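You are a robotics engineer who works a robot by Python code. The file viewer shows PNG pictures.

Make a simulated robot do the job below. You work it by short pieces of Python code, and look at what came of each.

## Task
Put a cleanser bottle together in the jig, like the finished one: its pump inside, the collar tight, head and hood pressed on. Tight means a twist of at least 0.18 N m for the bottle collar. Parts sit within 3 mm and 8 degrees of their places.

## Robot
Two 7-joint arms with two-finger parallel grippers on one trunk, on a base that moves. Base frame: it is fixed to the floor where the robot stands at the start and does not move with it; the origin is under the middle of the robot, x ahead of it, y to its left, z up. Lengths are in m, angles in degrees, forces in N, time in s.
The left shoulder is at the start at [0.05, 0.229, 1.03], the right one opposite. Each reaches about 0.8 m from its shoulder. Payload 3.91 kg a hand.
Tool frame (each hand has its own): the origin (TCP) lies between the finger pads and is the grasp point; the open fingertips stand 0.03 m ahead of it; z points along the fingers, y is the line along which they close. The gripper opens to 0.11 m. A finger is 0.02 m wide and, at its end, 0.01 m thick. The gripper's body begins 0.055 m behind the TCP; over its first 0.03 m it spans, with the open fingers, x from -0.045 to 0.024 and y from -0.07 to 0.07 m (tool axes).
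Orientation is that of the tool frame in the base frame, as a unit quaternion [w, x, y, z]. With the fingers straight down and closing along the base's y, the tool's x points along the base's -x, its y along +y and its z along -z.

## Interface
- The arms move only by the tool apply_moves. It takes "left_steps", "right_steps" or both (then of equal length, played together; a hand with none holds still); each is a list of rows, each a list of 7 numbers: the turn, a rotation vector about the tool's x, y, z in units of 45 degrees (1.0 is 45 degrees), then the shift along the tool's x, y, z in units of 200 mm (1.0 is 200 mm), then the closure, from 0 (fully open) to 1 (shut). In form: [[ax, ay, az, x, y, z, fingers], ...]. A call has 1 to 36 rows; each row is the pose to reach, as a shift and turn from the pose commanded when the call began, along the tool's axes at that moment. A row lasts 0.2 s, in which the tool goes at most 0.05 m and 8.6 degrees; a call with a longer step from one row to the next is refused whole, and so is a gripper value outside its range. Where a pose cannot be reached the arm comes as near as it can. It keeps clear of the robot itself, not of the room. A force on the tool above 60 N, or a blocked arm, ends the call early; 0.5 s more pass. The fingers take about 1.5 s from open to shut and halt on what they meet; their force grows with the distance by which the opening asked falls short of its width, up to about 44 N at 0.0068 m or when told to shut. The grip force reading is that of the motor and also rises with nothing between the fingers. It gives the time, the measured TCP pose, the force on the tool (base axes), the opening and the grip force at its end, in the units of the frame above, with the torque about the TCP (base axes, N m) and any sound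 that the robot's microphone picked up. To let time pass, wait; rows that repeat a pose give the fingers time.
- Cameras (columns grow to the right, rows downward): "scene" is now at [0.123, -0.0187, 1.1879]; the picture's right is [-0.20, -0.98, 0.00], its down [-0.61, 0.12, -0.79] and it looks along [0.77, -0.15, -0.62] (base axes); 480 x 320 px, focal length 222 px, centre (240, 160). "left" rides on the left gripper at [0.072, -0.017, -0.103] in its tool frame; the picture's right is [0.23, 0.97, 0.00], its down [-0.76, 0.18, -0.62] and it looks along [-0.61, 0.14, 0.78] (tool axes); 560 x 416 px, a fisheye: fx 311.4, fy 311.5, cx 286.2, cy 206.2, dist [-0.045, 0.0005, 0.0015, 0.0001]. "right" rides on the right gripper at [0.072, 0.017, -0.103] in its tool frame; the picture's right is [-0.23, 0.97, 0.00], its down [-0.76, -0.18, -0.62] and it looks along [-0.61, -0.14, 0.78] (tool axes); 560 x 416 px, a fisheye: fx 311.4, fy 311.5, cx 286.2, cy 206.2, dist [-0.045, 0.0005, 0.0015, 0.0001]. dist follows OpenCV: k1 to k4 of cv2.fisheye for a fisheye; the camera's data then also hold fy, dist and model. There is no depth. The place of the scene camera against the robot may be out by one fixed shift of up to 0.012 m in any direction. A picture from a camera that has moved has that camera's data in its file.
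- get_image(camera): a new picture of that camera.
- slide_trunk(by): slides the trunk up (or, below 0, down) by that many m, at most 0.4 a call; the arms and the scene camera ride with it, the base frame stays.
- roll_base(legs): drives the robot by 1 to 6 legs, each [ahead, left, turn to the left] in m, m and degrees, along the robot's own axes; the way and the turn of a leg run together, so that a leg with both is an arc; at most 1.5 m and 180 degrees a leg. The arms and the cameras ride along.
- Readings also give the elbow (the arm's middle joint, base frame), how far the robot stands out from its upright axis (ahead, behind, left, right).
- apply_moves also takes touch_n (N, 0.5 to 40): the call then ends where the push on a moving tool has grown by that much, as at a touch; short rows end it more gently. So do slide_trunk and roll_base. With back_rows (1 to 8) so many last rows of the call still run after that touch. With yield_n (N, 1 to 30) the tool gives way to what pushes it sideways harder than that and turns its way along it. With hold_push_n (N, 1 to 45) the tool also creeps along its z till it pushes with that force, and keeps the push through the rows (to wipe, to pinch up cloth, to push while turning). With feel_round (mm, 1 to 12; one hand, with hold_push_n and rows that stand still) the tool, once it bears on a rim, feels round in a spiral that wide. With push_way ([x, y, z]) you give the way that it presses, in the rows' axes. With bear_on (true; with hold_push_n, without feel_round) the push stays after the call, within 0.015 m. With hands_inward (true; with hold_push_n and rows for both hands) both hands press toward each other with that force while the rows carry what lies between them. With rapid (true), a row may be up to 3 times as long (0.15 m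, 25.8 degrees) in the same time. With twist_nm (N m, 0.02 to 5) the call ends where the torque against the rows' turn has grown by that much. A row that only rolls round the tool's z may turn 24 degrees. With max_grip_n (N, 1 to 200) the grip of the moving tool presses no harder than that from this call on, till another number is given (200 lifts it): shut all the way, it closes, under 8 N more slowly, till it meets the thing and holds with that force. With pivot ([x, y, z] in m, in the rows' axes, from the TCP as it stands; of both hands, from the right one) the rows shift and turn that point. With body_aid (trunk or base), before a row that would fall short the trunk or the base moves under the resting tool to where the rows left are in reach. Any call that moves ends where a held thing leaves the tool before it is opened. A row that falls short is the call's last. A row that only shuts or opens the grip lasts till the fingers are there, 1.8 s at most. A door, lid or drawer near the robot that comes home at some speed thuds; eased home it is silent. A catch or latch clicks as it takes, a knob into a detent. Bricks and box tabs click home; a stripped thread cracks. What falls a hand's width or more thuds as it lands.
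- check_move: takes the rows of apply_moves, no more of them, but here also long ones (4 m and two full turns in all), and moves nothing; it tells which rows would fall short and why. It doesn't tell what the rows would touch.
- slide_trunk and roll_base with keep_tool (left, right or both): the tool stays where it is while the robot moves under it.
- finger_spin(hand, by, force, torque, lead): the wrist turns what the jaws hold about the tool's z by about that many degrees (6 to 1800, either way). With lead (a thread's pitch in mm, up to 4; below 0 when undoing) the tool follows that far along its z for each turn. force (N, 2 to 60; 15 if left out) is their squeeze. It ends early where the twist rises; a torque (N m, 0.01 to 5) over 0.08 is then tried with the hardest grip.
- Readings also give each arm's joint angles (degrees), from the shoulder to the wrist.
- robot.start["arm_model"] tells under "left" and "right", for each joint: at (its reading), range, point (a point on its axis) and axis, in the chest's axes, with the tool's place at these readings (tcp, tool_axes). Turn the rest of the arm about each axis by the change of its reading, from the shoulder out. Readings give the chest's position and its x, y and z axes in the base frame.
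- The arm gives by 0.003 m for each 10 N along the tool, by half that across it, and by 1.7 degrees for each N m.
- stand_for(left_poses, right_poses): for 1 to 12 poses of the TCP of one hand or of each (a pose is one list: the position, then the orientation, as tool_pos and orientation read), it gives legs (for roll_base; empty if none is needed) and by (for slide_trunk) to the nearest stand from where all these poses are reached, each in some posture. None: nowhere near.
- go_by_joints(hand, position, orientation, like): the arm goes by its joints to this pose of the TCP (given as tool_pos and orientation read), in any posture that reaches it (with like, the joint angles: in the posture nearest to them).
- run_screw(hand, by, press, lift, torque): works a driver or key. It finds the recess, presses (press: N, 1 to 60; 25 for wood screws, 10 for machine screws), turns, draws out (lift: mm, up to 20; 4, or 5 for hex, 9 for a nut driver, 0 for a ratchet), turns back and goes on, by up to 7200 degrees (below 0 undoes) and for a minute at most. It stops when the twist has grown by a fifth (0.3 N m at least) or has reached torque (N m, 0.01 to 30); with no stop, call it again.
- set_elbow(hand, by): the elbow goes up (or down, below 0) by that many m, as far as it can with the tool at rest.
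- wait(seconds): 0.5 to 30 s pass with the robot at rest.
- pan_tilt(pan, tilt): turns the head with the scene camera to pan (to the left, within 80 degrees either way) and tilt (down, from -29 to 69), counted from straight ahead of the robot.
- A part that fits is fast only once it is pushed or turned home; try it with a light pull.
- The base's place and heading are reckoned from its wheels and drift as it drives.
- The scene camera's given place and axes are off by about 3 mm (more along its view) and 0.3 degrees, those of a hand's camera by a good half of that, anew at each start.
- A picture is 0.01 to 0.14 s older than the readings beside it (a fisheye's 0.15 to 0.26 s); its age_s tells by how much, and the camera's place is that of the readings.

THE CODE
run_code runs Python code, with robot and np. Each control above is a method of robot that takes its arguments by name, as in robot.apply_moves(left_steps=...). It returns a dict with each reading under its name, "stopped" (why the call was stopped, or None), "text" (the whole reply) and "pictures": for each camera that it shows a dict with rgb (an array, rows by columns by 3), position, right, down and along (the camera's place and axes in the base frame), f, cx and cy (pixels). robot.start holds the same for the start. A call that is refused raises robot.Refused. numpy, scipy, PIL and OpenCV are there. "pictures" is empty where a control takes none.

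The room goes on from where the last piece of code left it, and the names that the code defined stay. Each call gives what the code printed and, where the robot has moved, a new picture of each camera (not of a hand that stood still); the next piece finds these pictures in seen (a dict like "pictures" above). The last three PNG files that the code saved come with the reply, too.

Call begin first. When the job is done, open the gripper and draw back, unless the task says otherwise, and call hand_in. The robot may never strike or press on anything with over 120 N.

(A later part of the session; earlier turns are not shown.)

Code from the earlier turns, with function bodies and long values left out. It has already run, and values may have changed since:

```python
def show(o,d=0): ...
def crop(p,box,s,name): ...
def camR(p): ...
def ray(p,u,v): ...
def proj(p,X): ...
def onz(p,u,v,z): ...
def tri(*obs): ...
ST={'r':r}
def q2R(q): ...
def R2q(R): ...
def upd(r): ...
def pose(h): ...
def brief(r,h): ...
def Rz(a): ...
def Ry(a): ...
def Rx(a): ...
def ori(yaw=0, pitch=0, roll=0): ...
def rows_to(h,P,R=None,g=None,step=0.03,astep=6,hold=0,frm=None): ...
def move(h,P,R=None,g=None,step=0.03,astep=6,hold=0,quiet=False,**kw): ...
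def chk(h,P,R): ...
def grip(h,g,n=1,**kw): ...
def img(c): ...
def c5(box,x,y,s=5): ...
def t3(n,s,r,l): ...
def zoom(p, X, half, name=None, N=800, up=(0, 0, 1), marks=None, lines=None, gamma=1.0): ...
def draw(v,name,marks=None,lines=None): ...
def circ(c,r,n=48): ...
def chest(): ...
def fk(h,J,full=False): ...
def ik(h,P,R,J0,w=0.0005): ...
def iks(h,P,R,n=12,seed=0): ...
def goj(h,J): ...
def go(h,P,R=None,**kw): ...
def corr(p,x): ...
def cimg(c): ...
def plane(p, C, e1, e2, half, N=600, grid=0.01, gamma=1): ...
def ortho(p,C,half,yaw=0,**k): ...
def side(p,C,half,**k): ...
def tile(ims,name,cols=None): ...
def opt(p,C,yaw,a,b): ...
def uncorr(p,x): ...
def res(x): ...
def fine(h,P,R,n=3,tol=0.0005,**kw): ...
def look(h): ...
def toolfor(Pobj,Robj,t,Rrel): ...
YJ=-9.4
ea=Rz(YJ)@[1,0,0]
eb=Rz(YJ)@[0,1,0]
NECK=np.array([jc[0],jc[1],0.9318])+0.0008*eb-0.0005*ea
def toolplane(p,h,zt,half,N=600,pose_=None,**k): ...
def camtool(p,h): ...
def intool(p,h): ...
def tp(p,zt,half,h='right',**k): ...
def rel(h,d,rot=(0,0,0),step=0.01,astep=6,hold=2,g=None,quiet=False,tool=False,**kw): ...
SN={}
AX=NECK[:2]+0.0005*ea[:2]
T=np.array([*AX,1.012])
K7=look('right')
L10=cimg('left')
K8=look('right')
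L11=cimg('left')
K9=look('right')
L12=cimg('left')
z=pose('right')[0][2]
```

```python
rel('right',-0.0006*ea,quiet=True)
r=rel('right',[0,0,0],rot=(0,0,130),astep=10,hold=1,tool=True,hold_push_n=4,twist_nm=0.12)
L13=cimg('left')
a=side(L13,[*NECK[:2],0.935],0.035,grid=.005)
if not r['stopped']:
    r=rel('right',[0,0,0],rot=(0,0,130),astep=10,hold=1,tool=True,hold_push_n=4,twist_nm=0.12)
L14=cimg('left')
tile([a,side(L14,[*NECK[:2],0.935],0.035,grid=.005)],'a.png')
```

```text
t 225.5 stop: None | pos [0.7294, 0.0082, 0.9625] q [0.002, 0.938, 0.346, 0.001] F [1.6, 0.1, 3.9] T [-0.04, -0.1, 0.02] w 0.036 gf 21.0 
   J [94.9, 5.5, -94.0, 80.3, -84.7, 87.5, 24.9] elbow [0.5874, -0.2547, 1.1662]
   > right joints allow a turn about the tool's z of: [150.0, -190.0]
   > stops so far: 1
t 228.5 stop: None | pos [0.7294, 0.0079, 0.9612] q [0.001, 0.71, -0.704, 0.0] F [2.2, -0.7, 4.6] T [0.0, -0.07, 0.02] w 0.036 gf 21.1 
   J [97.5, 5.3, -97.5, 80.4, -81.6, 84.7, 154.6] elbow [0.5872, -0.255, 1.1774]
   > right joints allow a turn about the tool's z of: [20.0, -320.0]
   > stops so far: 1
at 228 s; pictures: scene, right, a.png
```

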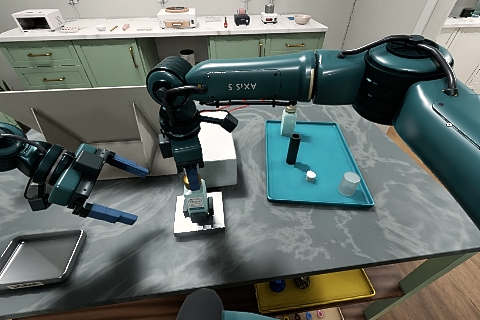

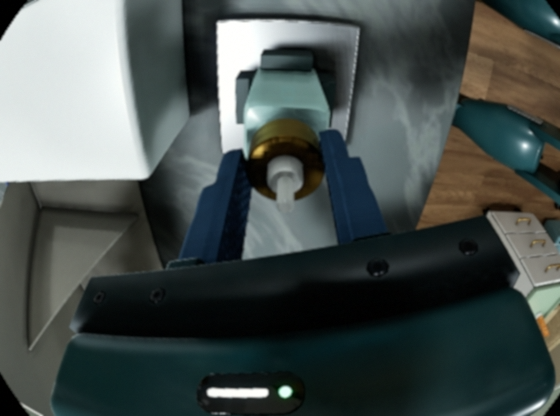

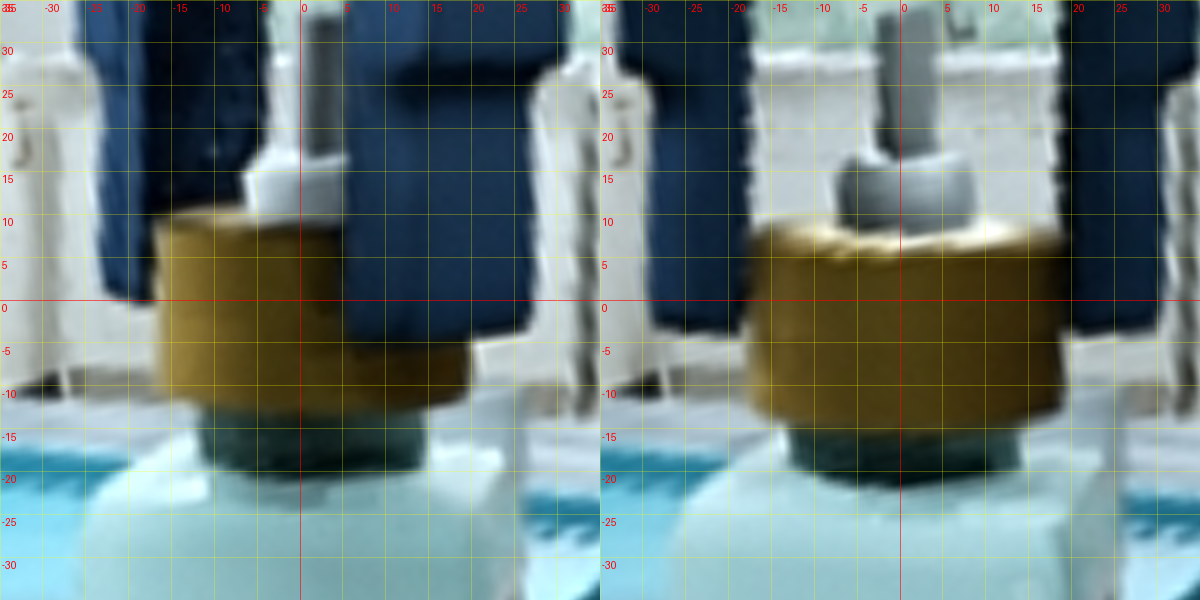

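```python
def regrip(back,f=20):
    rel('right',[0,0,0],tool=True,g=0.55,hold=0,quiet=True)
    for b in (back/2,back/2): rel('right',[0,0,0],rot=(0,0,-b),astep=18,hold=0,tool=True,quiet=True)
    grip('right',1.0,n=2,max_grip_n=f)
regrip(290)
ims=[]
for i in range(2):
    r=rel('right',[0,0,0],rot=(0,0,145),astep=10,hold=1,tool=True,hold_push_n=3,twist_nm=0.12)
    ims.append(side(cimg('left'),[*NECK[:2],0.935],0.035,grid=.005))
    if r['stopped']: break
tile(ims,'a.png')
```

```text
t 235.1 stop: None | pos [0.7301, 0.0065, 0.9604] q [0.0, -0.177, 0.984, 0.0] F [0.3, -0.3, -0.5] T [0.0, -0.04, -0.04] w 0.0365 gf 17.7 
   J [92.0, 5.8, -90.5, 80.5, -88.0, 90.0, -135.0] elbow [0.5871, -0.2572, 1.1517]
   > right joints allow a turn about the tool's z of: [310.0, -30.0]
   > stops so far: 1
t 238.7 stop: None | pos [0.7296, 0.0063, 0.9588] q [0.002, 0.887, 0.462, 0.0] F [2.4, -0.9, 3.8] T [-0.06, -0.19, 0.02] w 0.0363 gf 16.9 
   J [92.7, 5.7, -91.7, 80.5, -87.3, 89.1, 10.5] elbow [0.5862, -0.2571, 1.154]
   > right joints allow a turn about the tool's z of: [160.0, -180.0]
   > stops so far: 1
t 242.2 stop: None | pos [0.7288, 0.0066, 0.9583] q [-0.001, 0.709, -0.705, 0.002] F [0.4, 0.1, 2.2] T [0.05, -0.05, 0.01] w 0.0363 gf 17.3 
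   J [94.1, 5.8, -93.7, 80.7, -85.6, 87.3, 155.3] elbow [0.5847, -0.2556, 1.1609]
   > right joints allow a turn about the tool's z of: [20.0, -320.0]
   > stops so far: 1
at 242 s; pictures: scene, right, a.png
```

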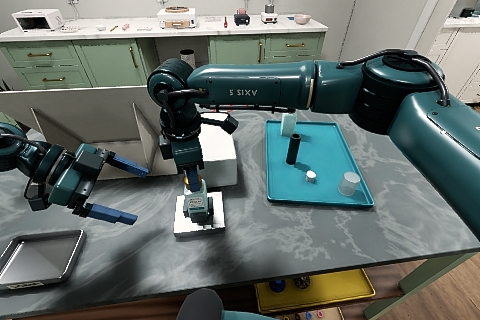

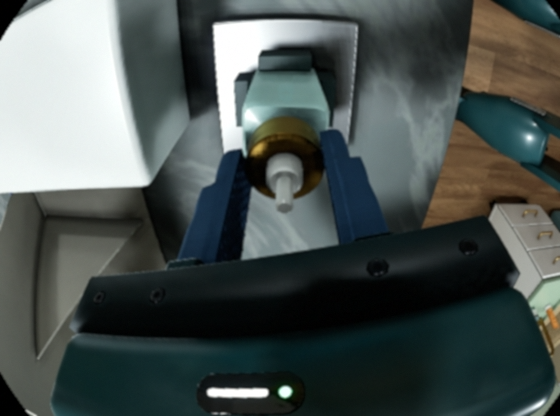

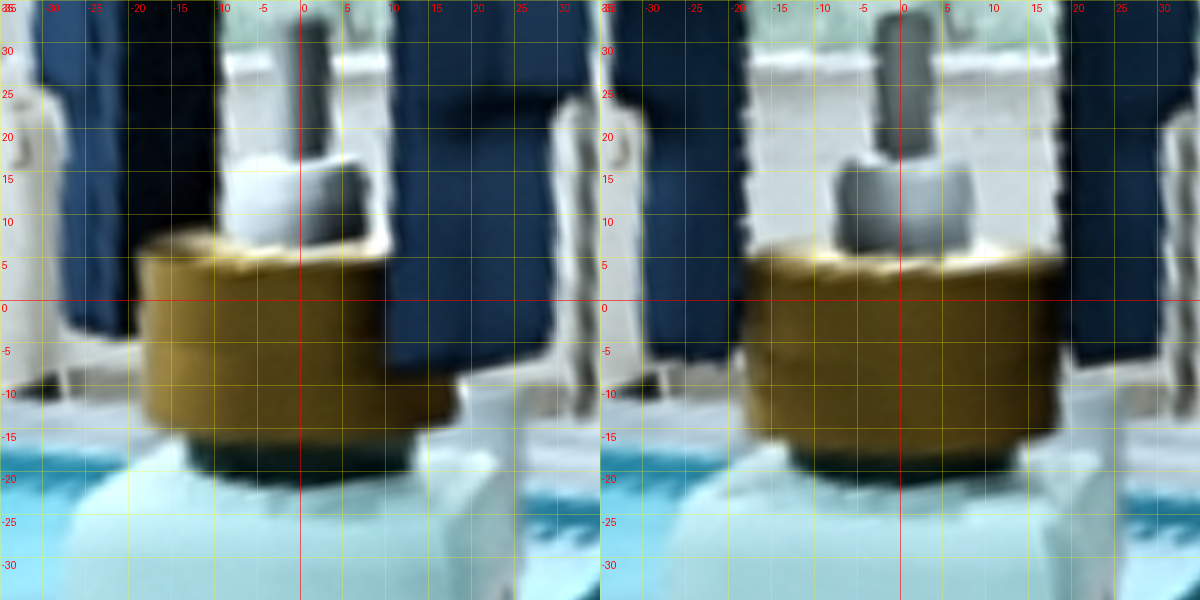

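```python
regrip(290,f=30)
ims=[]
for i in range(2):
    r=rel('right',[0,0,0],rot=(0,0,140),astep=4,hold=1,tool=True,hold_push_n=3,twist_nm=0.10)
    ims.append(side(cimg('left'),[*NECK[:2],0.935],0.035,grid=.005))
    if r['stopped']: break
tile(ims,'a.png')
```

```text
t 248.4 stop: None | pos [0.7284, 0.0084, 0.9579] q [0.001, -0.18, 0.984, -0.003] F [-0.4, -0.2, 0.3] T [0.03, 0.05, 0.0] w 0.0355 gf 25.7 
   J [91.2, 5.7, -90.1, 80.7, -89.1, 90.4, -134.7] elbow [0.5872, -0.2572, 1.1464]
   > right joints allow a turn about the tool's z of: [310.0, -30.0]
   > stops so far: 1
t 255.8 stop: None | pos [0.7297, 0.0081, 0.9566] q [0.004, 0.863, 0.504, 0.001] F [2.0, -0.9, 3.4] T [-0.07, -0.22, 0.0] w 0.0355 gf 25.5 
   J [91.4, 5.7, -90.6, 80.6, -88.9, 89.8, 5.3] elbow [0.5872, -0.2572, 1.1464]
   > right joints allow a turn about the tool's z of: [170.0, -170.0]
   > stops so far: 1
t 258.7 stop: stopped in row 9 (right hand): the torque grew by the amount asked; the commanded pose is now the measured one | pos [0.7298, 0.0074, 0.9544] q [0.003, 0.97, 0.242, 0.0] F [-0.5, 0.8, 1.3] T [0.01, 0.0, -0.03] w 0.0352 gf 25.0 
   J [91.6, 5.6, -90.8, 80.6, -88.6, 89.9, 37.9] elbow [0.5883, -0.2574, 1.1468]
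   > right joints allow a turn about the tool's z of: [130.0, -210.0]
   > stops so far: 1
   > stopped in row 9 (right hand): the torque grew by the amount asked; the commanded pose is now the measured one
at 259 s; pictures: scene, right, a.png
```

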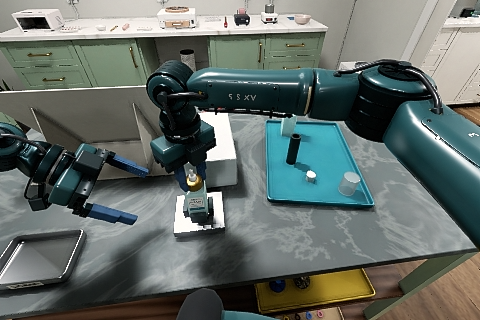

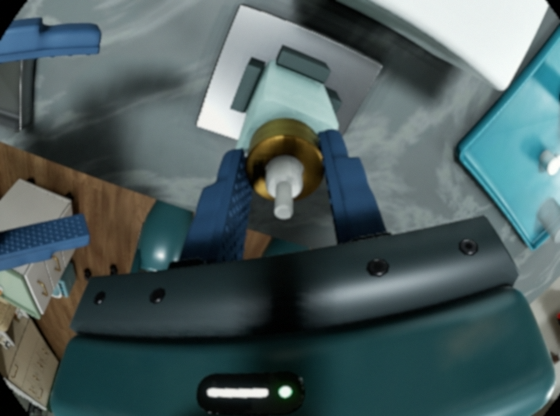

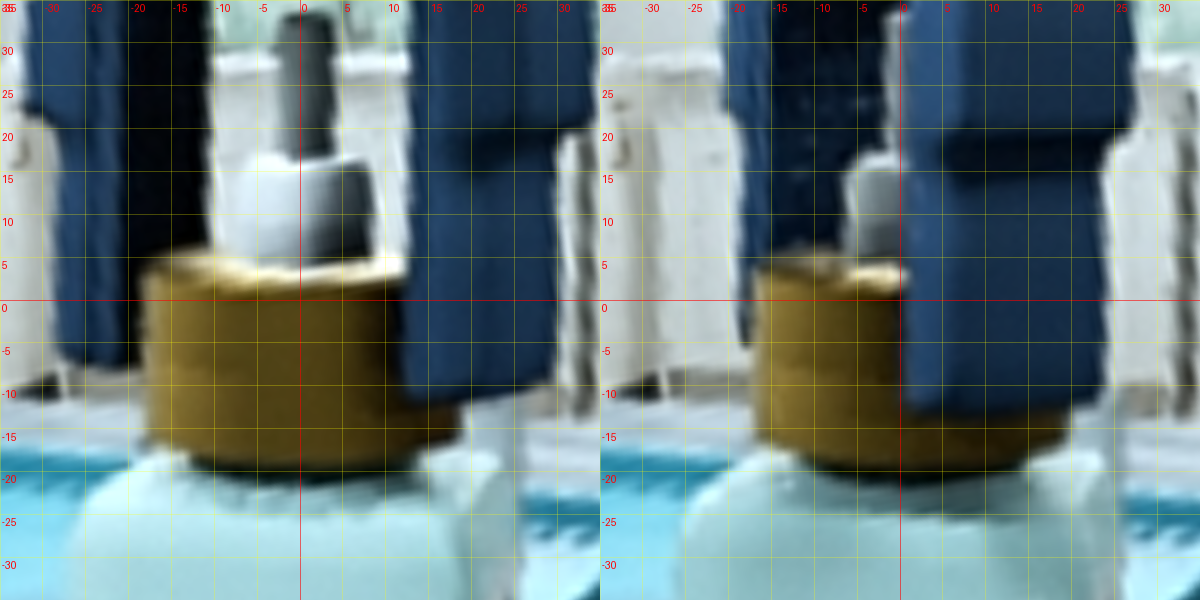

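```python
def tq(n=4):
    T=[];Fs=[]
    for i in range(n):
        r=upd(robot.wait(seconds=0.5)); T.append(r['right_wrist_torque']); Fs.append(r.get('right_mean force',r['right_wrist_force']))
    return np.mean(T,0),np.mean(Fs,0)
print('start',tq())
for i in range(14):
    r=rel('right',[0,0,0],rot=(0,0,2),astep=0.7,hold=1,tool=True,quiet=True,twist_nm=0.25)
    T,Fm=tq(3); print(i,ST['r']['right_joint angles'][6],r['right_wrist_torque'],T,Fm)
    if r['stopped'] or T[2]>0.21 or r['right_wrist_torque'][2]>0.27: break
```

```text
start (array([0.   , 0.015, 0.   ]), array([-0.1875,  0.115 ,  0.0825]))
0 39.8 [-0.01, 0.03, 0.15] [-0.0033  0.0267  0.0867] [ 0.3733 -0.1233  0.1767]
1 41.7 [0.05, 0.0, 0.1] [0.0133 0.0133 0.0833] [ 0.4467 -0.1667 -0.0867]
2 43.5 [-0.01, 0.04, 0.13] [0.01   0.0267 0.08  ] [ 0.7333 -0.04   -0.1533]
3 45.5 [0.04, -0.02, 0.13] [ 0.0033 -0.0033  0.0733] [ 0.58   -0.0733  0.0867]
4 47.7 [0.04, 0.04, 0.11] [ 0.     -0.0033  0.1133] [ 0.87   -0.4767  2.49  ]
5 50.1 [-0.01, -0.1, 0.16] [-0.0267 -0.12    0.1033] [ 1.78   -0.5933  0.2367]
6 51.7 [0.0, 0.01, 0.15] [ 0.0167 -0.0067  0.1133] [ 0.7833 -0.1433  0.1433]
7 53.7 [0.03, 0.01, 0.16] [ 0.01   -0.0067  0.1167] [ 0.6133 -0.18    0.0367]
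8 56.0 [-0.01, 0.05, 0.22] [0.0167 0.0433 0.1367] [ 0.83   -0.0567  0.1733]
9 57.6 [0.01, 0.0, 0.15] [0.01   0.0367 0.14  ] [ 0.8467 -0.2833 -0.08  ]
10 59.6 [-0.01, 0.02, 0.27] [0.0133 0.0267 0.1433] [ 0.4633 -0.26    0.2567]
11 61.7 [-0.02, 0.01, 0.21] [0.0167 0.0033 0.1467] [ 0.7833 -0.0733  0.1933]
12 63.7 [0.01, -0.1, 0.25] [-0.0267 -0.1233  0.1633] [ 2.2233 -0.92    0.2133]
13 65.6 [0.01, 0.01, 0.23] [0.0167 0.0233 0.16  ] [ 0.7833 -0.1333  0.0867]
at 299 s; pictures: scene, right
```

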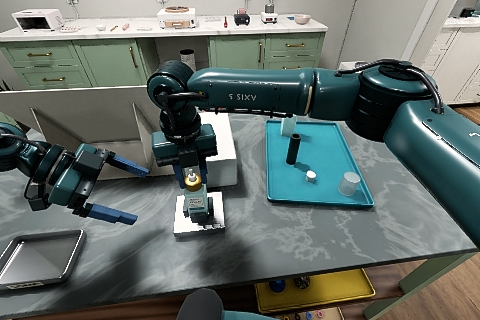

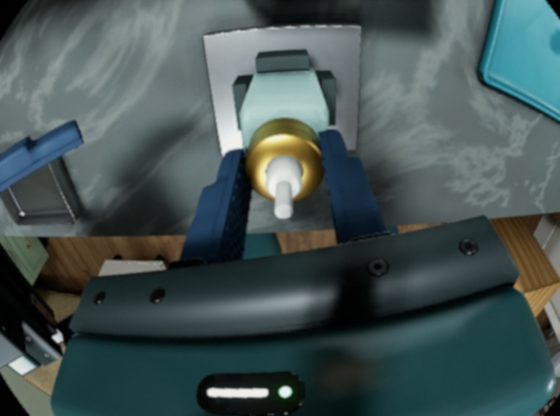

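```python
for i in range(8):
    r=rel('right',[0,0,0],rot=(0,0,2),astep=0.7,hold=1,tool=True,quiet=True,twist_nm=0.25)
    T,Fm=tq(4); print(i,ST['r']['right_joint angles'][6],r['right_wrist_torque'],T,Fm,[l for l in r['text'].split('\n') if 'sound' in l or 'heard' in l])
    if r['stopped'] or T[2]>0.2 or r['right_wrist_torque'][2]>0.33: break
print(tq(6))
tile([side(cimg('left'),[*NECK[:2],0.935],0.035,grid=.005)],'a.png')
```

```text
t 300.2 stop: stopped in row 3 (right hand): the torque grew by the amount asked; the commanded pose is now the measured one | pos [0.729, 0.0075, 0.9553] q [0.001, 1.0, -0.006, 0.002] F [0.2, -0.1, 0.1] T [0.01, 0.06, 0.11] w 0.0352 gf 24.7 
   J [91.6, 5.7, -90.9, 80.7, -88.5, 89.6, 66.5] elbow [0.5891, -0.2558, 1.1505]
   > right joints allow a turn about the tool's z of: [100.0, -230.0]
   > stops so far: 1
   > stopped in row 3 (right hand): the torque grew by the amount asked; the commanded pose is now the measured one
0 66.5 [0.01, 0.06, 0.11] [0.0175 0.01   0.115 ] [ 0.4375 -0.3175 -0.045 ] []
(array([0.015 , 0.0133, 0.1067]), array([0.425 , 0.0333, 0.0883]))
at 305 s; pictures: scene, a.png
```

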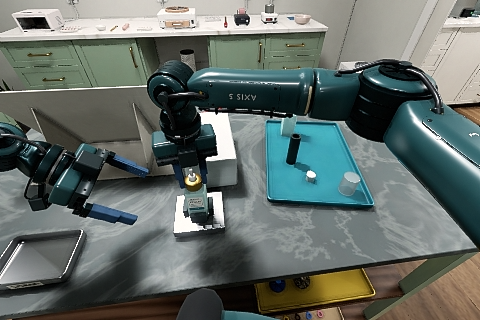

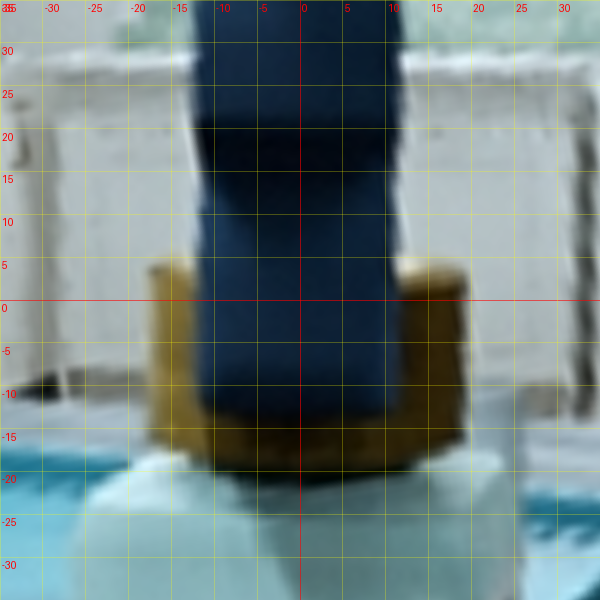

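```python
log=[]
for i in range(30):
    r=rel('right',[0,0,0],rot=(0,0,0.3),astep=0.3,hold=0,tool=True,quiet=True)
    log.append((r['clock'],r['right_joint angles'][6],r['right_wrist_torque'][2]))
    ex=[l for l in r['text'].split('\n') if 'sound' in l or 'heard' in l or 'crack' in l]
    if ex: print(ex); break
    if r['stopped'] or (len(log)>=3 and np.mean([x[2] for x in log[-3:]])>0.25) or log[-1][2]>0.32: break
print(log); print(tq(4))
```

```text
[(305.6, 66.5, 0.07), (305.9, 66.6, 0.22), (306.2, 66.7, 0.21), (306.7, 67.1, 0.34)]
(array([0.0125, 0.0175, 0.18  ]), array([ 0.36 , -0.24 , -0.015]))
at 309 s; pictures: scene
```

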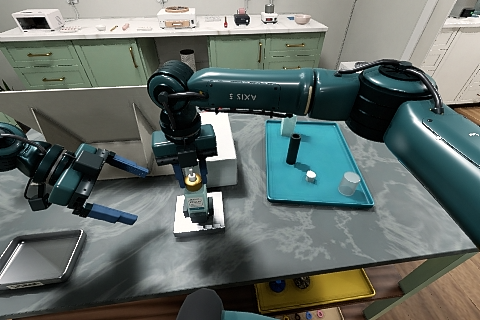

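```python
for i in range(4):
    r=rel('right',[0,0,0],rot=(0,0,4),astep=0.2,hold=0,tool=True,quiet=True,twist_nm=0.4)
    T,Fm=tq(5); print(i,ST['r']['right_joint angles'][6],r['right_wrist_torque'],T,Fm,[l for l in r['text'].split('\n') if 'sound' in l or 'heard' in l or 'crack' in l])
    if r['stopped'] or T[2]>0.21 or r['right_wrist_torque'][2]>0.34: break
```

```text
0 71.3 [0.02, 0.04, 0.37] [0.01  0.01  0.204] [ 0.566 -0.142  0.092] []
at 317 s; pictures: scene, right
```

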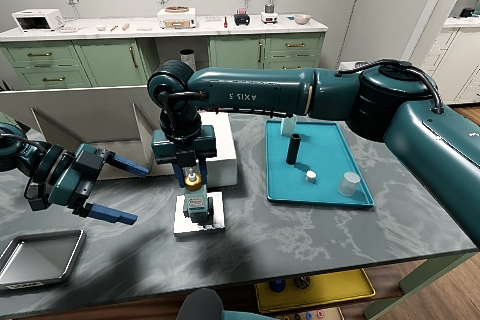

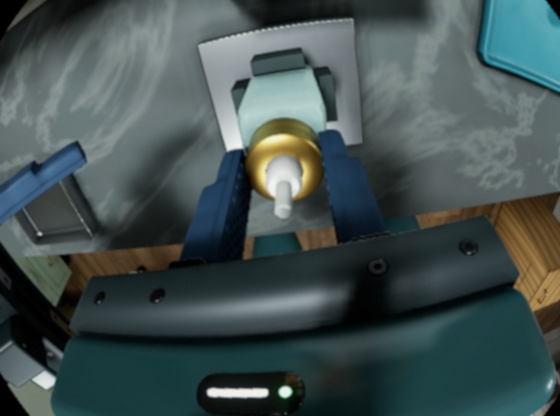

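```python
rel('right',[0,0,0],rot=(0,0,-0.3),tool=True,quiet=True)
grip('right',0.5,n=2)
rel('right',[0,0,-0.07],tool=True,step=0.012)
L15=look('left')
tile([side(L15,[*NECK[:2],0.935],0.04,grid=.005),side(L15,[*NECK[:2],0.89],0.08)],'a.png')
HD=np.array([0.7594,-0.3257])
r=go('right',[0.72,-0.15,1.02],ori(-190,0),quiet=True)
r=go('right',[*HD,0.97],ori(-190,0),quiet=True)
r=go('right',[*HD,0.90],ori(-190,0),step=0.015,hold=2)
H1=look('right')
tile([ortho(H1,[*HD,0.83],0.03,yaw=-10,grid=.005),side(H1,[*HD,0.82],0.03,grid=.005)],'b.png')
```

```text
t 319.1 stop: None | pos [0.7295, 0.0071, 0.9552] q [0.003, 0.999, -0.049, 0.0] F [-0.3, -0.1, 0.7] T [-0.04, 0.01, -0.02] w 0.0554 gf 0.0 
   J [91.6, 5.7, -90.9, 80.3, -88.4, 89.8, 71.2] elbow [0.5849, -0.2552, 1.1472]
   > right joints allow a turn about the tool's z of: [100.0, -240.0]
   > stops so far: 1
t 321.2 stop: None | pos [0.7286, 0.0078, 1.0264] q [0.003, 0.999, -0.049, 0.0] F [0.2, -0.6, -0.8] T [0.03, -0.02, 0.01] w 0.0554 gf 0.1 
   J [97.9, 5.1, -86.3, 78.7, -83.2, 96.1, 70.7] elbow [0.5855, -0.2533, 1.1837]
   > right joints allow a turn about the tool's z of: [100.0, -240.0]
   > stops so far: 1
t 326.7 stop: None | pos [0.7613, -0.3268, 0.8983] q [0.0, 0.996, -0.085, 0.001] F [0.4, 0.1, -0.3] T [0.0, 0.0, -0.01] w 0.0554 gf 0.0 
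   J [86.1, 44.7, -92.5, 79.0, -91.9, 84.2, 35.1] elbow [0.4817, -0.4345, 1.1151]
   > right joints allow a turn about the tool's z of: [130.0, -200.0]
   > stops so far: 1
at 327 s; pictures: scene, right, a.png, b.png
```

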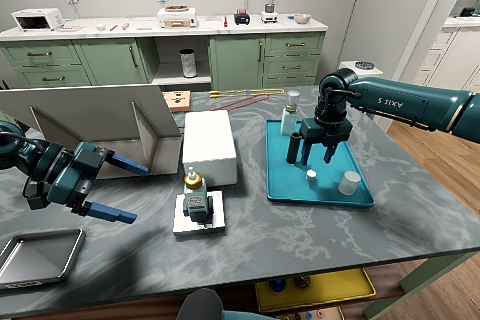

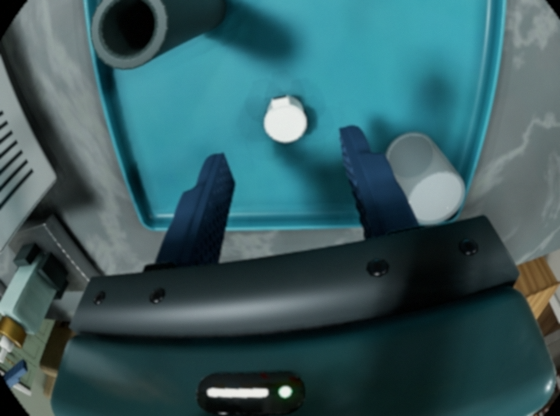

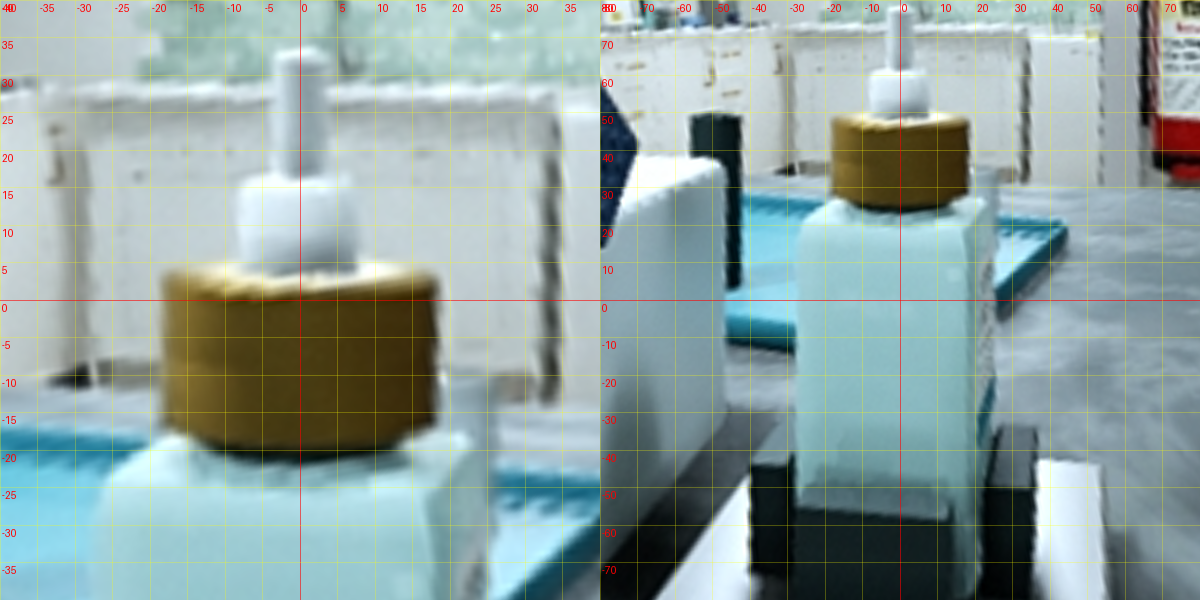

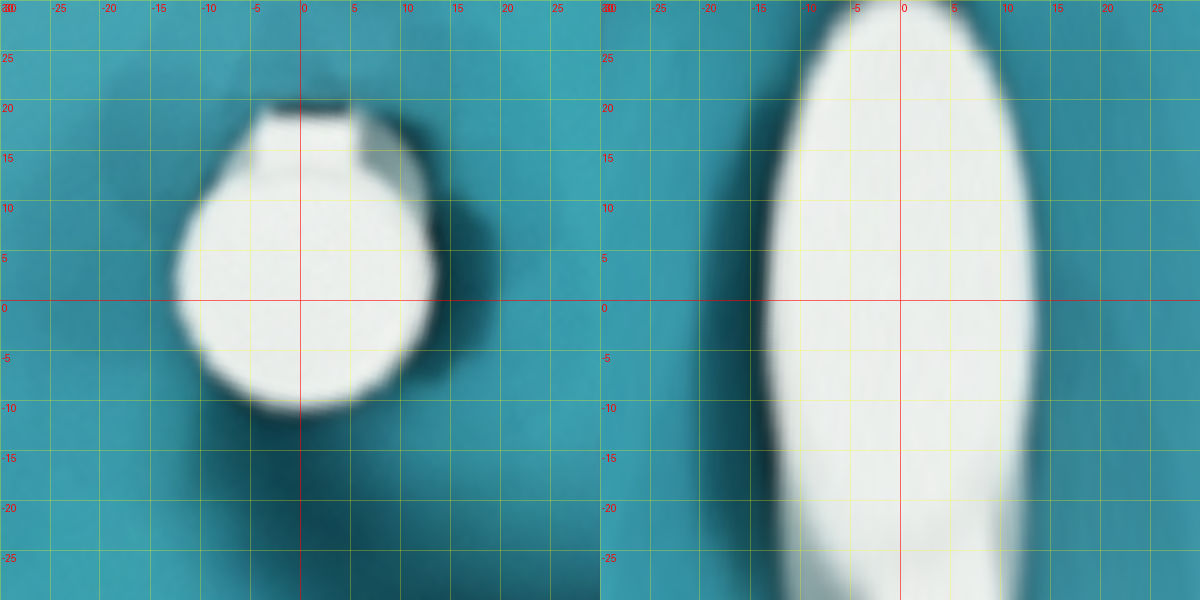

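```python
SN['right']=ori(-190,0)
p,_=pose('right')
tile([tp(H1,p[2]-0.829,0.03,grid=.005)],'b.png')
T=np.array([*HD,0.843])+0.0012*ea-0.0004*eb
r=go('right',T,ori(-190.5,0),step=0.005,hold=2,touch_n=3); print(T)
H2=look('right'); p,_=pose('right')
tile([tp(H2,0.843-0.829,0.03,grid=.005),tp(H2,0.843-0.806,0.03,grid=.005)],'a.png')
```

```text
t 330.2 stop: None | pos [0.7591, -0.326, 0.8427] q [0.0, 0.996, -0.09, 0.001] F [0.5, -0.7, -0.1] T [0.03, -0.02, 0.02] w 0.0554 gf 0.0 
   J [80.5, 43.4, -93.8, 76.6, -94.5, 78.2, 35.1] elbow [0.4829, -0.4306, 1.0922]
   > right joints allow a turn about the tool's z of: [130.0, -200.0]
   > stops so far: 1
[ 0.7605 -0.3263  0.843 ]
at 331 s; pictures: scene, right, b.png, a.png
```

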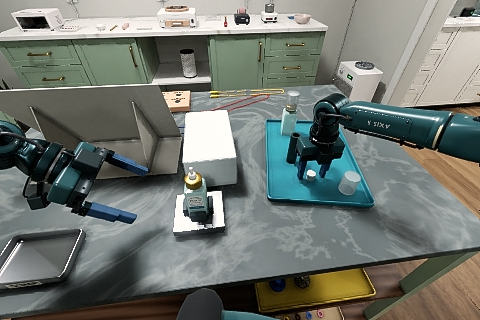

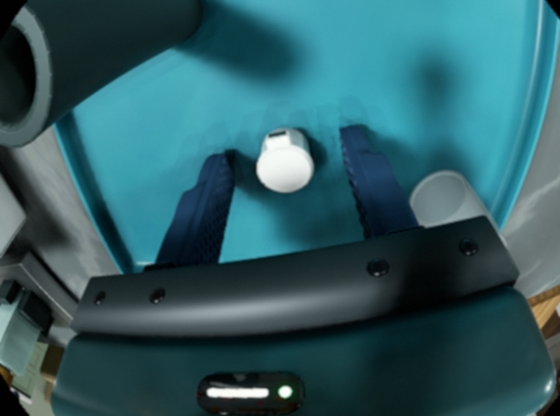

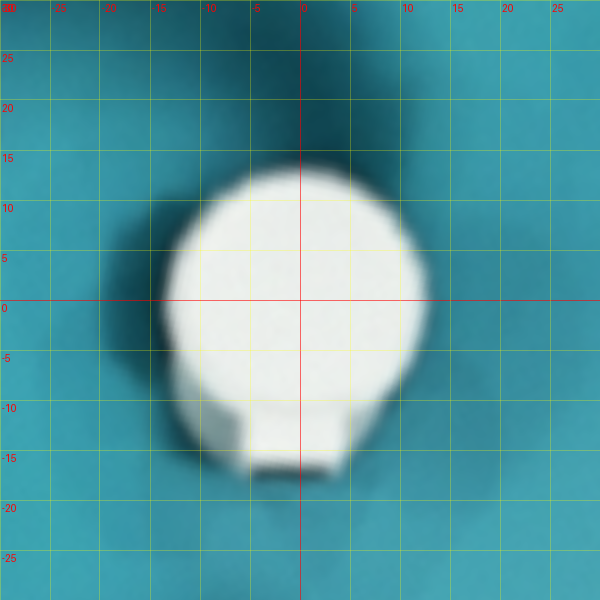

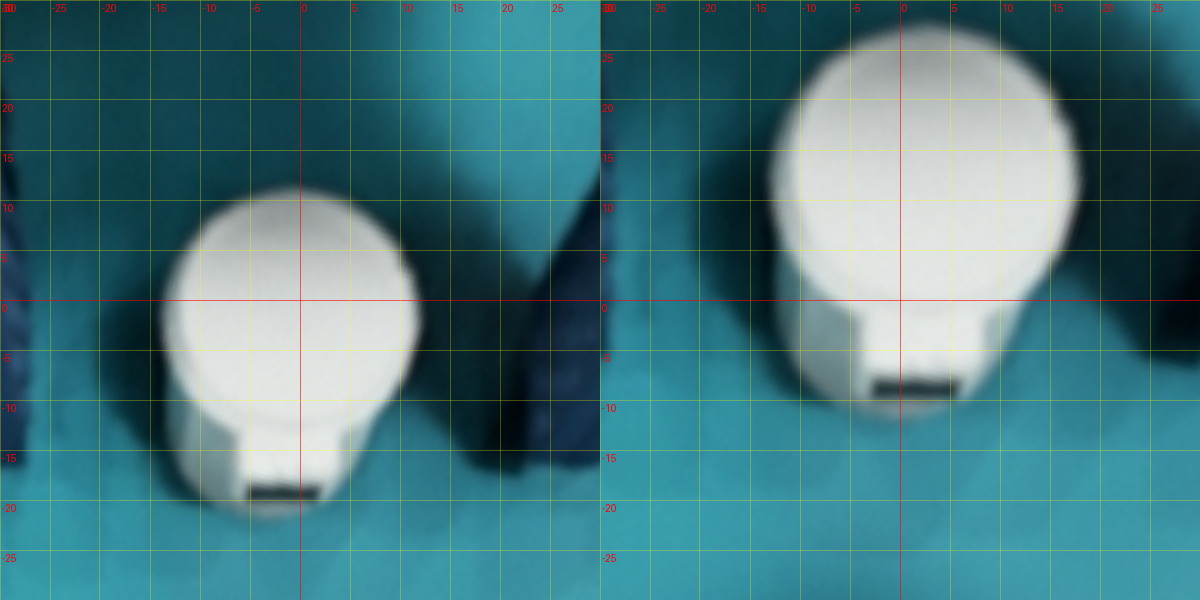

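```python
rel('right',[0.0004,0.0005,0],tool=True,quiet=True)
grip('right',1.0,n=2,max_grip_n=25)
rel('right',[0,0,-0.02],tool=True,step=0.005,touch_n=4,hold=0,quiet=True)
rel('right',[0,0,-0.15],tool=True,step=0.02,hold=0,quiet=True)
H3=look('right')
r=go('right',[0.735,-0.2,1.025],ori(-100,0),step=0.025,quiet=True)
r=go('right',[0.73,-0.08,1.025],ori(YJ,0),step=0.025,quiet=True)
AX=np.array([0.7292,0.0078]); T=np.array([*AX,1.014])
r=go('right',T+[0,0,0.008],ori(YJ,0),step=0.02,hold=2,quiet=True)
r=go('right',T,ori(YJ,0),step=0.01,hold=2); SN['right']=ori(YJ,0)
r=go('left',[0.722,0.135,0.97],ori(270-9,50),hold=2,quiet=True)
H4=look('right'); L16=cimg('left')
tile([tp(H4,0.016,0.03,grid=.005),tp(H4,1.014-0.9385,0.03,grid=.005),side(L16,[*NECK[:2],0.965],0.035,grid=.005)],'a.png')
```

```text
t 333.4 stop: None | pos [0.7592, -0.3261, 0.843] q [0.0, 0.996, -0.093, 0.002] F [0.5, 0.9, 0.1] T [-0.01, 0.01, -0.04] w 0.0243 gf 22.2 
   J [80.5, 43.4, -93.8, 76.6, -94.5, 78.2, 35.4] elbow [0.4829, -0.4306, 1.0922]
   > right joints allow a turn about the tool's z of: [130.0, -200.0]
   > stops so far: 1
t 346.7 stop: None | pos [0.7295, 0.0097, 1.0135] q [-0.001, 0.082, 0.997, 0.003] F [-0.7, 0.2, 0.6] T [0.02, 0.02, 0.01] w 0.0243 gf 22.4 
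   J [93.8, 5.2, -83.5, 79.3, -87.3, 97.2, -105.2] elbow [0.5893, -0.2534, 1.1622]
   > right joints allow a turn about the tool's z of: [280.0, -60.0]
   > stops so far: 1
at 348 s; pictures: scene, right, left, a.png
```

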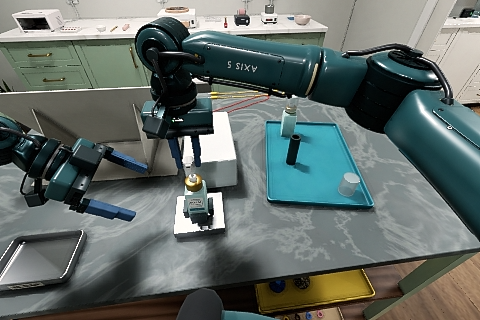

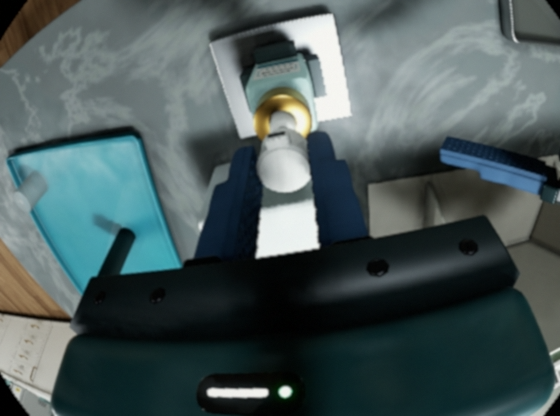

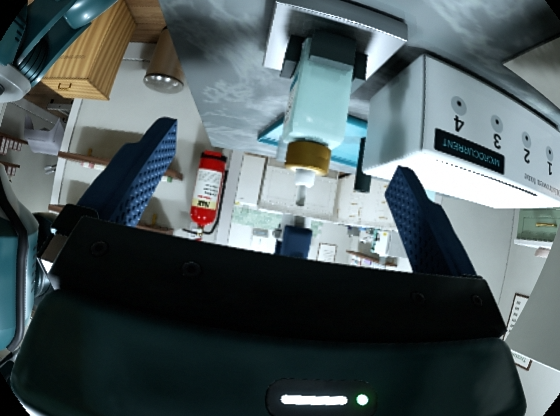

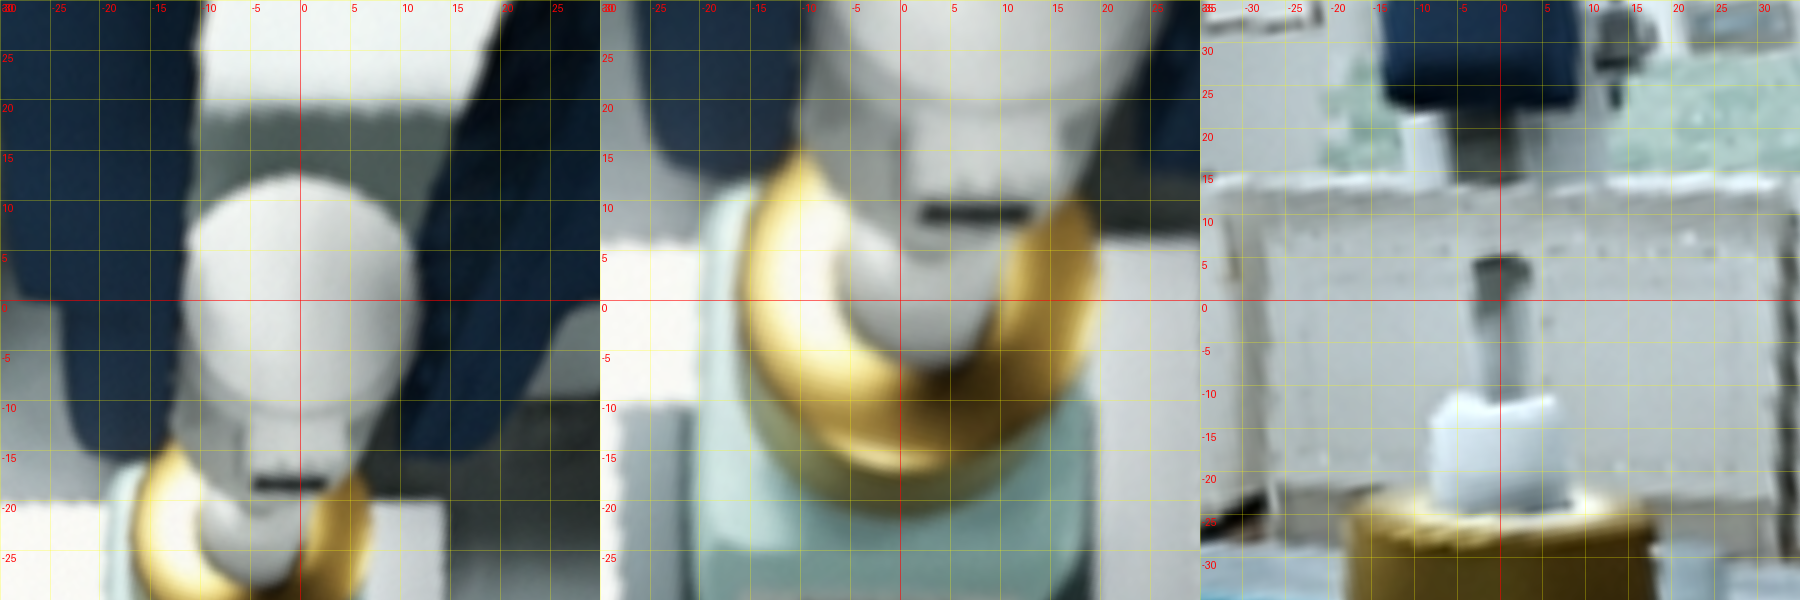

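```python
rel('right',-0.0016*eb+0.0005*ea+[0,0,-0.006],step=0.003,hold=3)
H5=look('right'); L17=cimg('left')
tile([tp(H5,1.008-0.9385,0.025,grid=.005),side(L17,[*NECK[:2],0.965],0.025,grid=.005)],'a.png')
```

```text
t 349.3 stop: None | pos [0.7285, 0.0075, 1.0066] q [-0.001, 0.082, 0.997, 0.003] F [0.1, 0.8, -0.6] T [0.01, -0.01, 0.02] w 0.0243 gf 21.6 
   J [93.2, 5.5, -83.8, 80.0, -87.8, 96.7, -105.0] elbow [0.5878, -0.2543, 1.1588]
   > right joints allow a turn about the tool's z of: [280.0, -60.0]
   > stops so far: 1
at 350 s; pictures: scene, right, a.png
```

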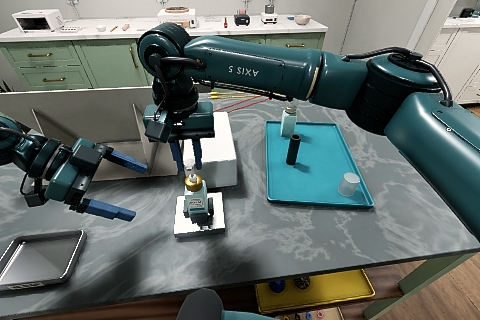

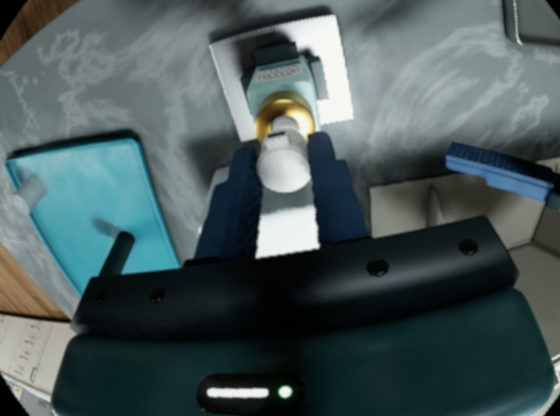

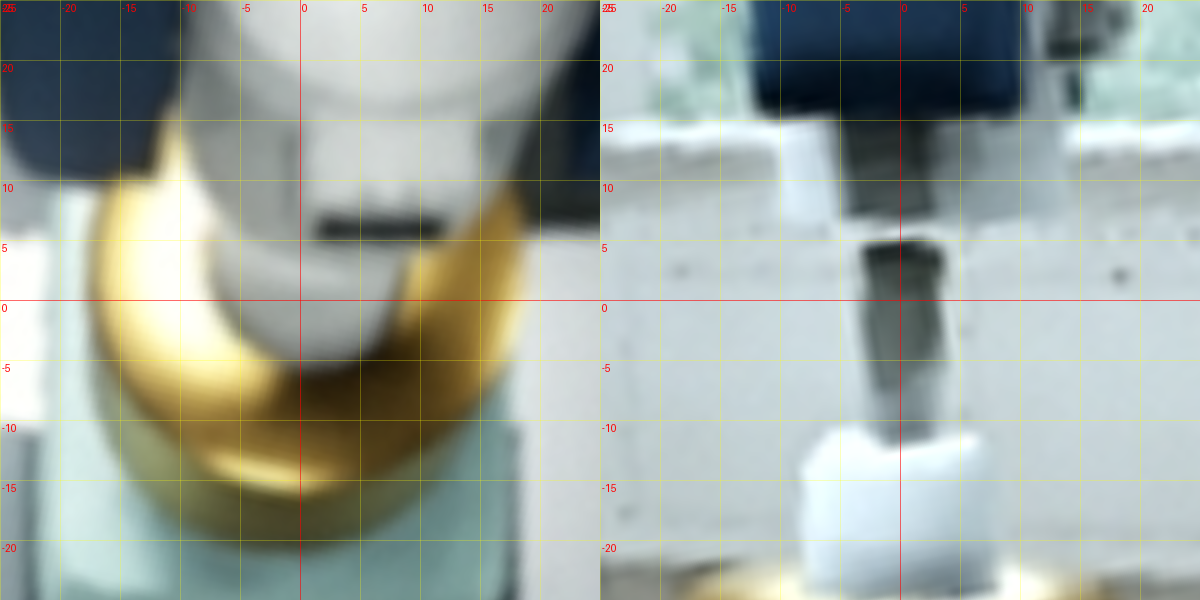

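```python
rel('right',-0.0004*eb+0.0014*ea,step=0.003,hold=3)
H5=look('right'); L17=cimg('left')
tile([tp(H5,1.008-0.9385,0.025,grid=.005),side(L17,[*NECK[:2],0.965],0.025,grid=.005)],'a.png')
```

```text
t 350.7 stop: None | pos [0.7291, 0.0073, 1.0071] q [-0.001, 0.082, 0.997, 0.003] F [-1.6, 0.0, 0.2] T [0.0, 0.01, -0.02] w 0.0243 gf 21.7 
   J [93.2, 5.6, -83.9, 79.7, -87.8, 96.7, -105.3] elbow [0.5864, -0.2559, 1.1605]
   > right joints allow a turn about the tool's z of: [280.0, -60.0]
   > stops so far: 1
at 351 s; pictures: scene, a.png
```

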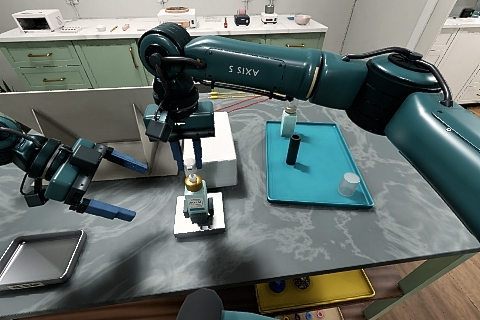

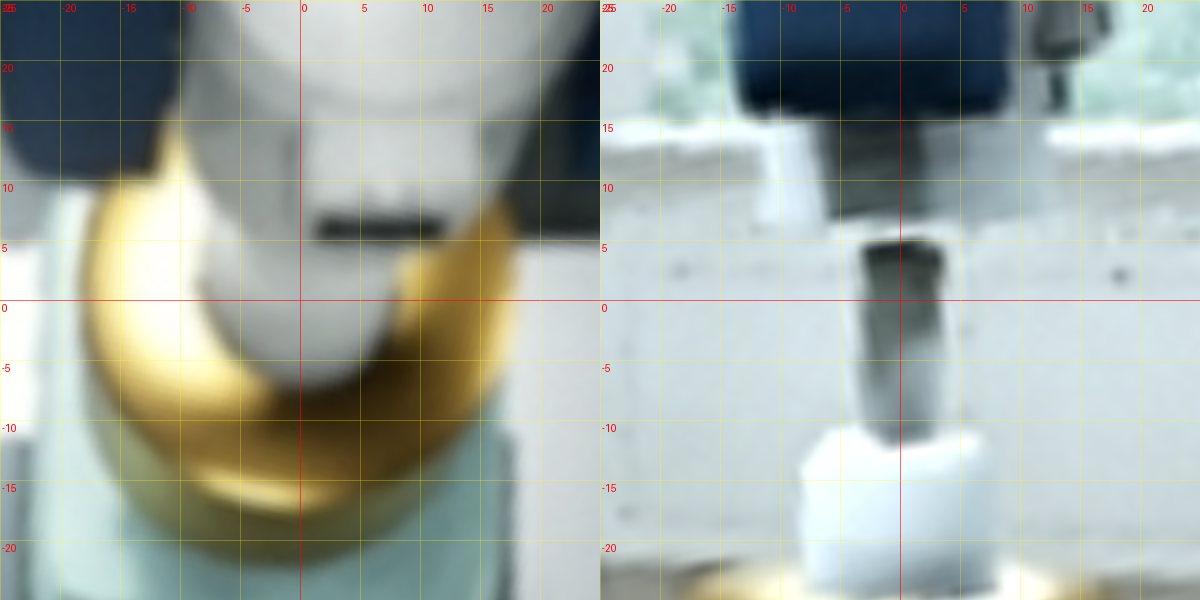

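```python
rel('right',0.0002*ea+[0,0,-0.017],step=0.0007,hold=0,touch_n=4)
H6=look('right'); L18=cimg('left')
tile([tp(H6,0.016,0.03,grid=.005),side(L18,[*NECK[:2],0.965],0.025,grid=.005)],'a.png')
```

```text
t 354.4 stop: stopped in row 13 (right hand): the force on the tool changed by as much as was asked; the commanded pose now lies on the row's line, as far along as the tool got | pos [0.7299, 0.0063, 0.9999] q [-0.001, 0.082, 0.997, 0.003] F [0.3, 0.1, 0.3] T [0.0, 0.01, -0.02] w 0.0243 gf 21.9 
   J [92.6, 5.6, -84.3, 79.9, -88.2, 96.2, -105.2] elbow [0.5865, -0.2583, 1.1563]
   > right joints allow a turn about the tool's z of: [280.0, -60.0]
   > stops so far: 1
   > stopped in row 13 (right hand): the force on the tool changed by as much as was asked; the commanded pose now lies on the row's line, as far along as the tool got
at 355 s; pictures: scene, right, a.png
```

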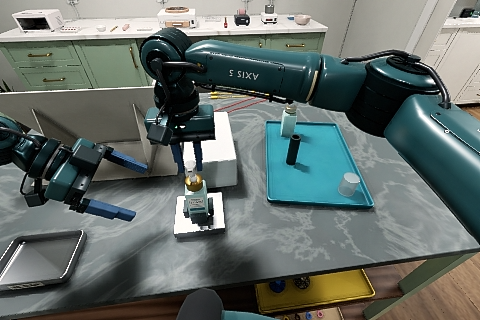

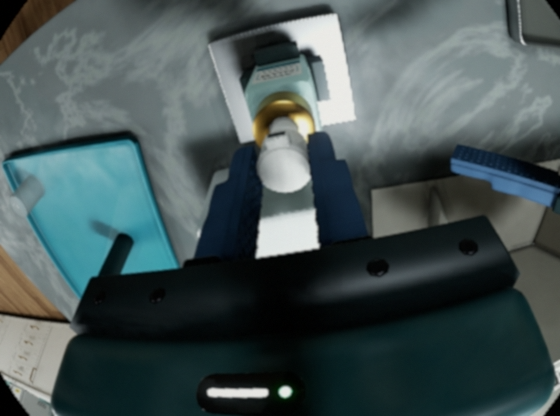

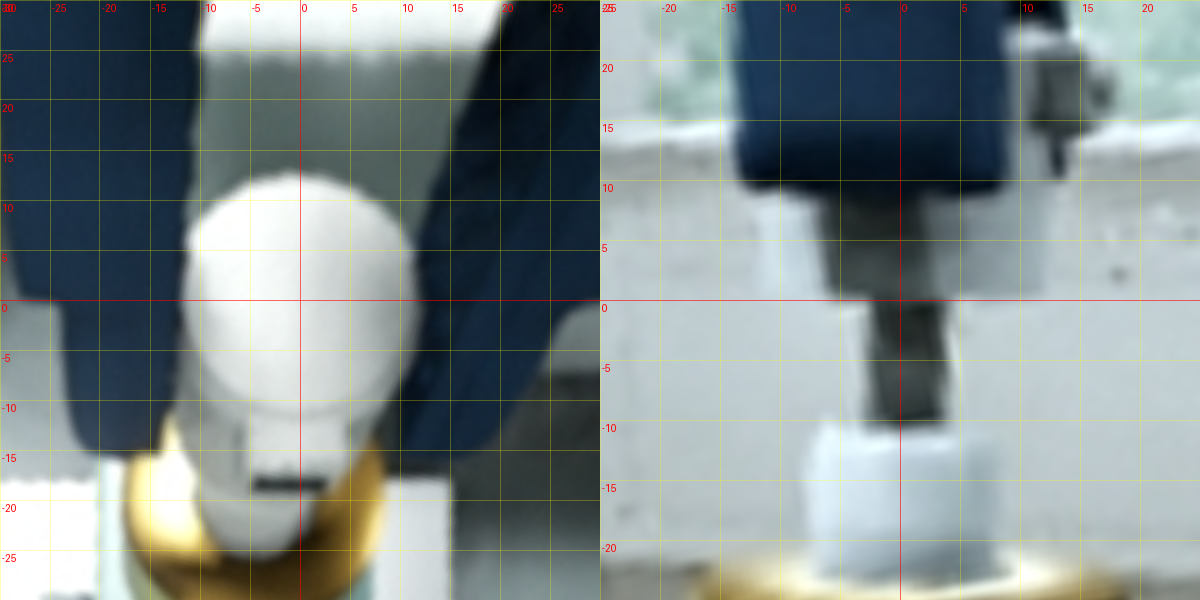

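```python
grip('right',1.0,n=1,max_grip_n=35)
ims=[]
for i in range(8):
    r=rel('right',[0,0,-0.0015],step=0.0005,hold=2,quiet=True)
    ex=[l for l in r['text'].split('\n') if 'sound' in l or 'heard' in l or 'click' in l]
    print(i,r['right_tool_pos'],r.get('right_mean force'),r['right_wrist_force'],ex)
    if i%2==1: ims.append(side(cimg('left'),[*NECK[:2],0.965],0.03,grid=.005,N=450))
    if r['stopped'] or r['right_wrist_force'][2]>24 or ex: break
ims.append(side(cimg('left'),[*NECK[:2],0.965],0.03,grid=.005,N=450))
tile(ims,'a.png',3)
```

```text
t 355.6 stop: None | pos [0.7302, 0.0062, 1.0] q [-0.001, 0.085, 0.996, 0.0] F [-0.8, 0.4, -0.4] T [0.01, -0.04, 0.03] w 0.0239 gf 33.3 
   J [92.7, 5.5, -84.4, 79.7, -88.2, 96.4, -104.9] elbow [0.5868, -0.2573, 1.1582]
   > right joints allow a turn about the tool's z of: [280.0, -60.0]
   > stops so far: 1
0 [0.7289, 0.0073, 1.0] [0.31, 0.4, 2.31] [0.9, 0.8, 2.6] []
1 [0.7292, 0.007, 0.9996] [0.39, 0.47, 4.36] [0.2, 1.2, 4.7] []
2 [0.729, 0.0065, 0.9996] [1.2, 0.92, 5.86] [0.6, 0.9, 6.0] []
3 [0.7288, 0.0064, 0.9992] [1.21, 0.81, 6.99] [1.1, 1.2, 6.7] []
4 [0.7295, 0.0077, 0.9994] [0.94, 1.1, 8.72] [0.4, 0.6, 9.0] []
5 [0.7294, 0.0077, 0.9991] [1.47, 0.59, 9.01] [1.5, 0.2, 9.0] []
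6 [0.7284, 0.0082, 0.9945] [0.94, 1.03, 7.96] [0.6, 0.6, 8.0] ['heard: snap']
at 363 s; pictures: scene, right, a.png
```

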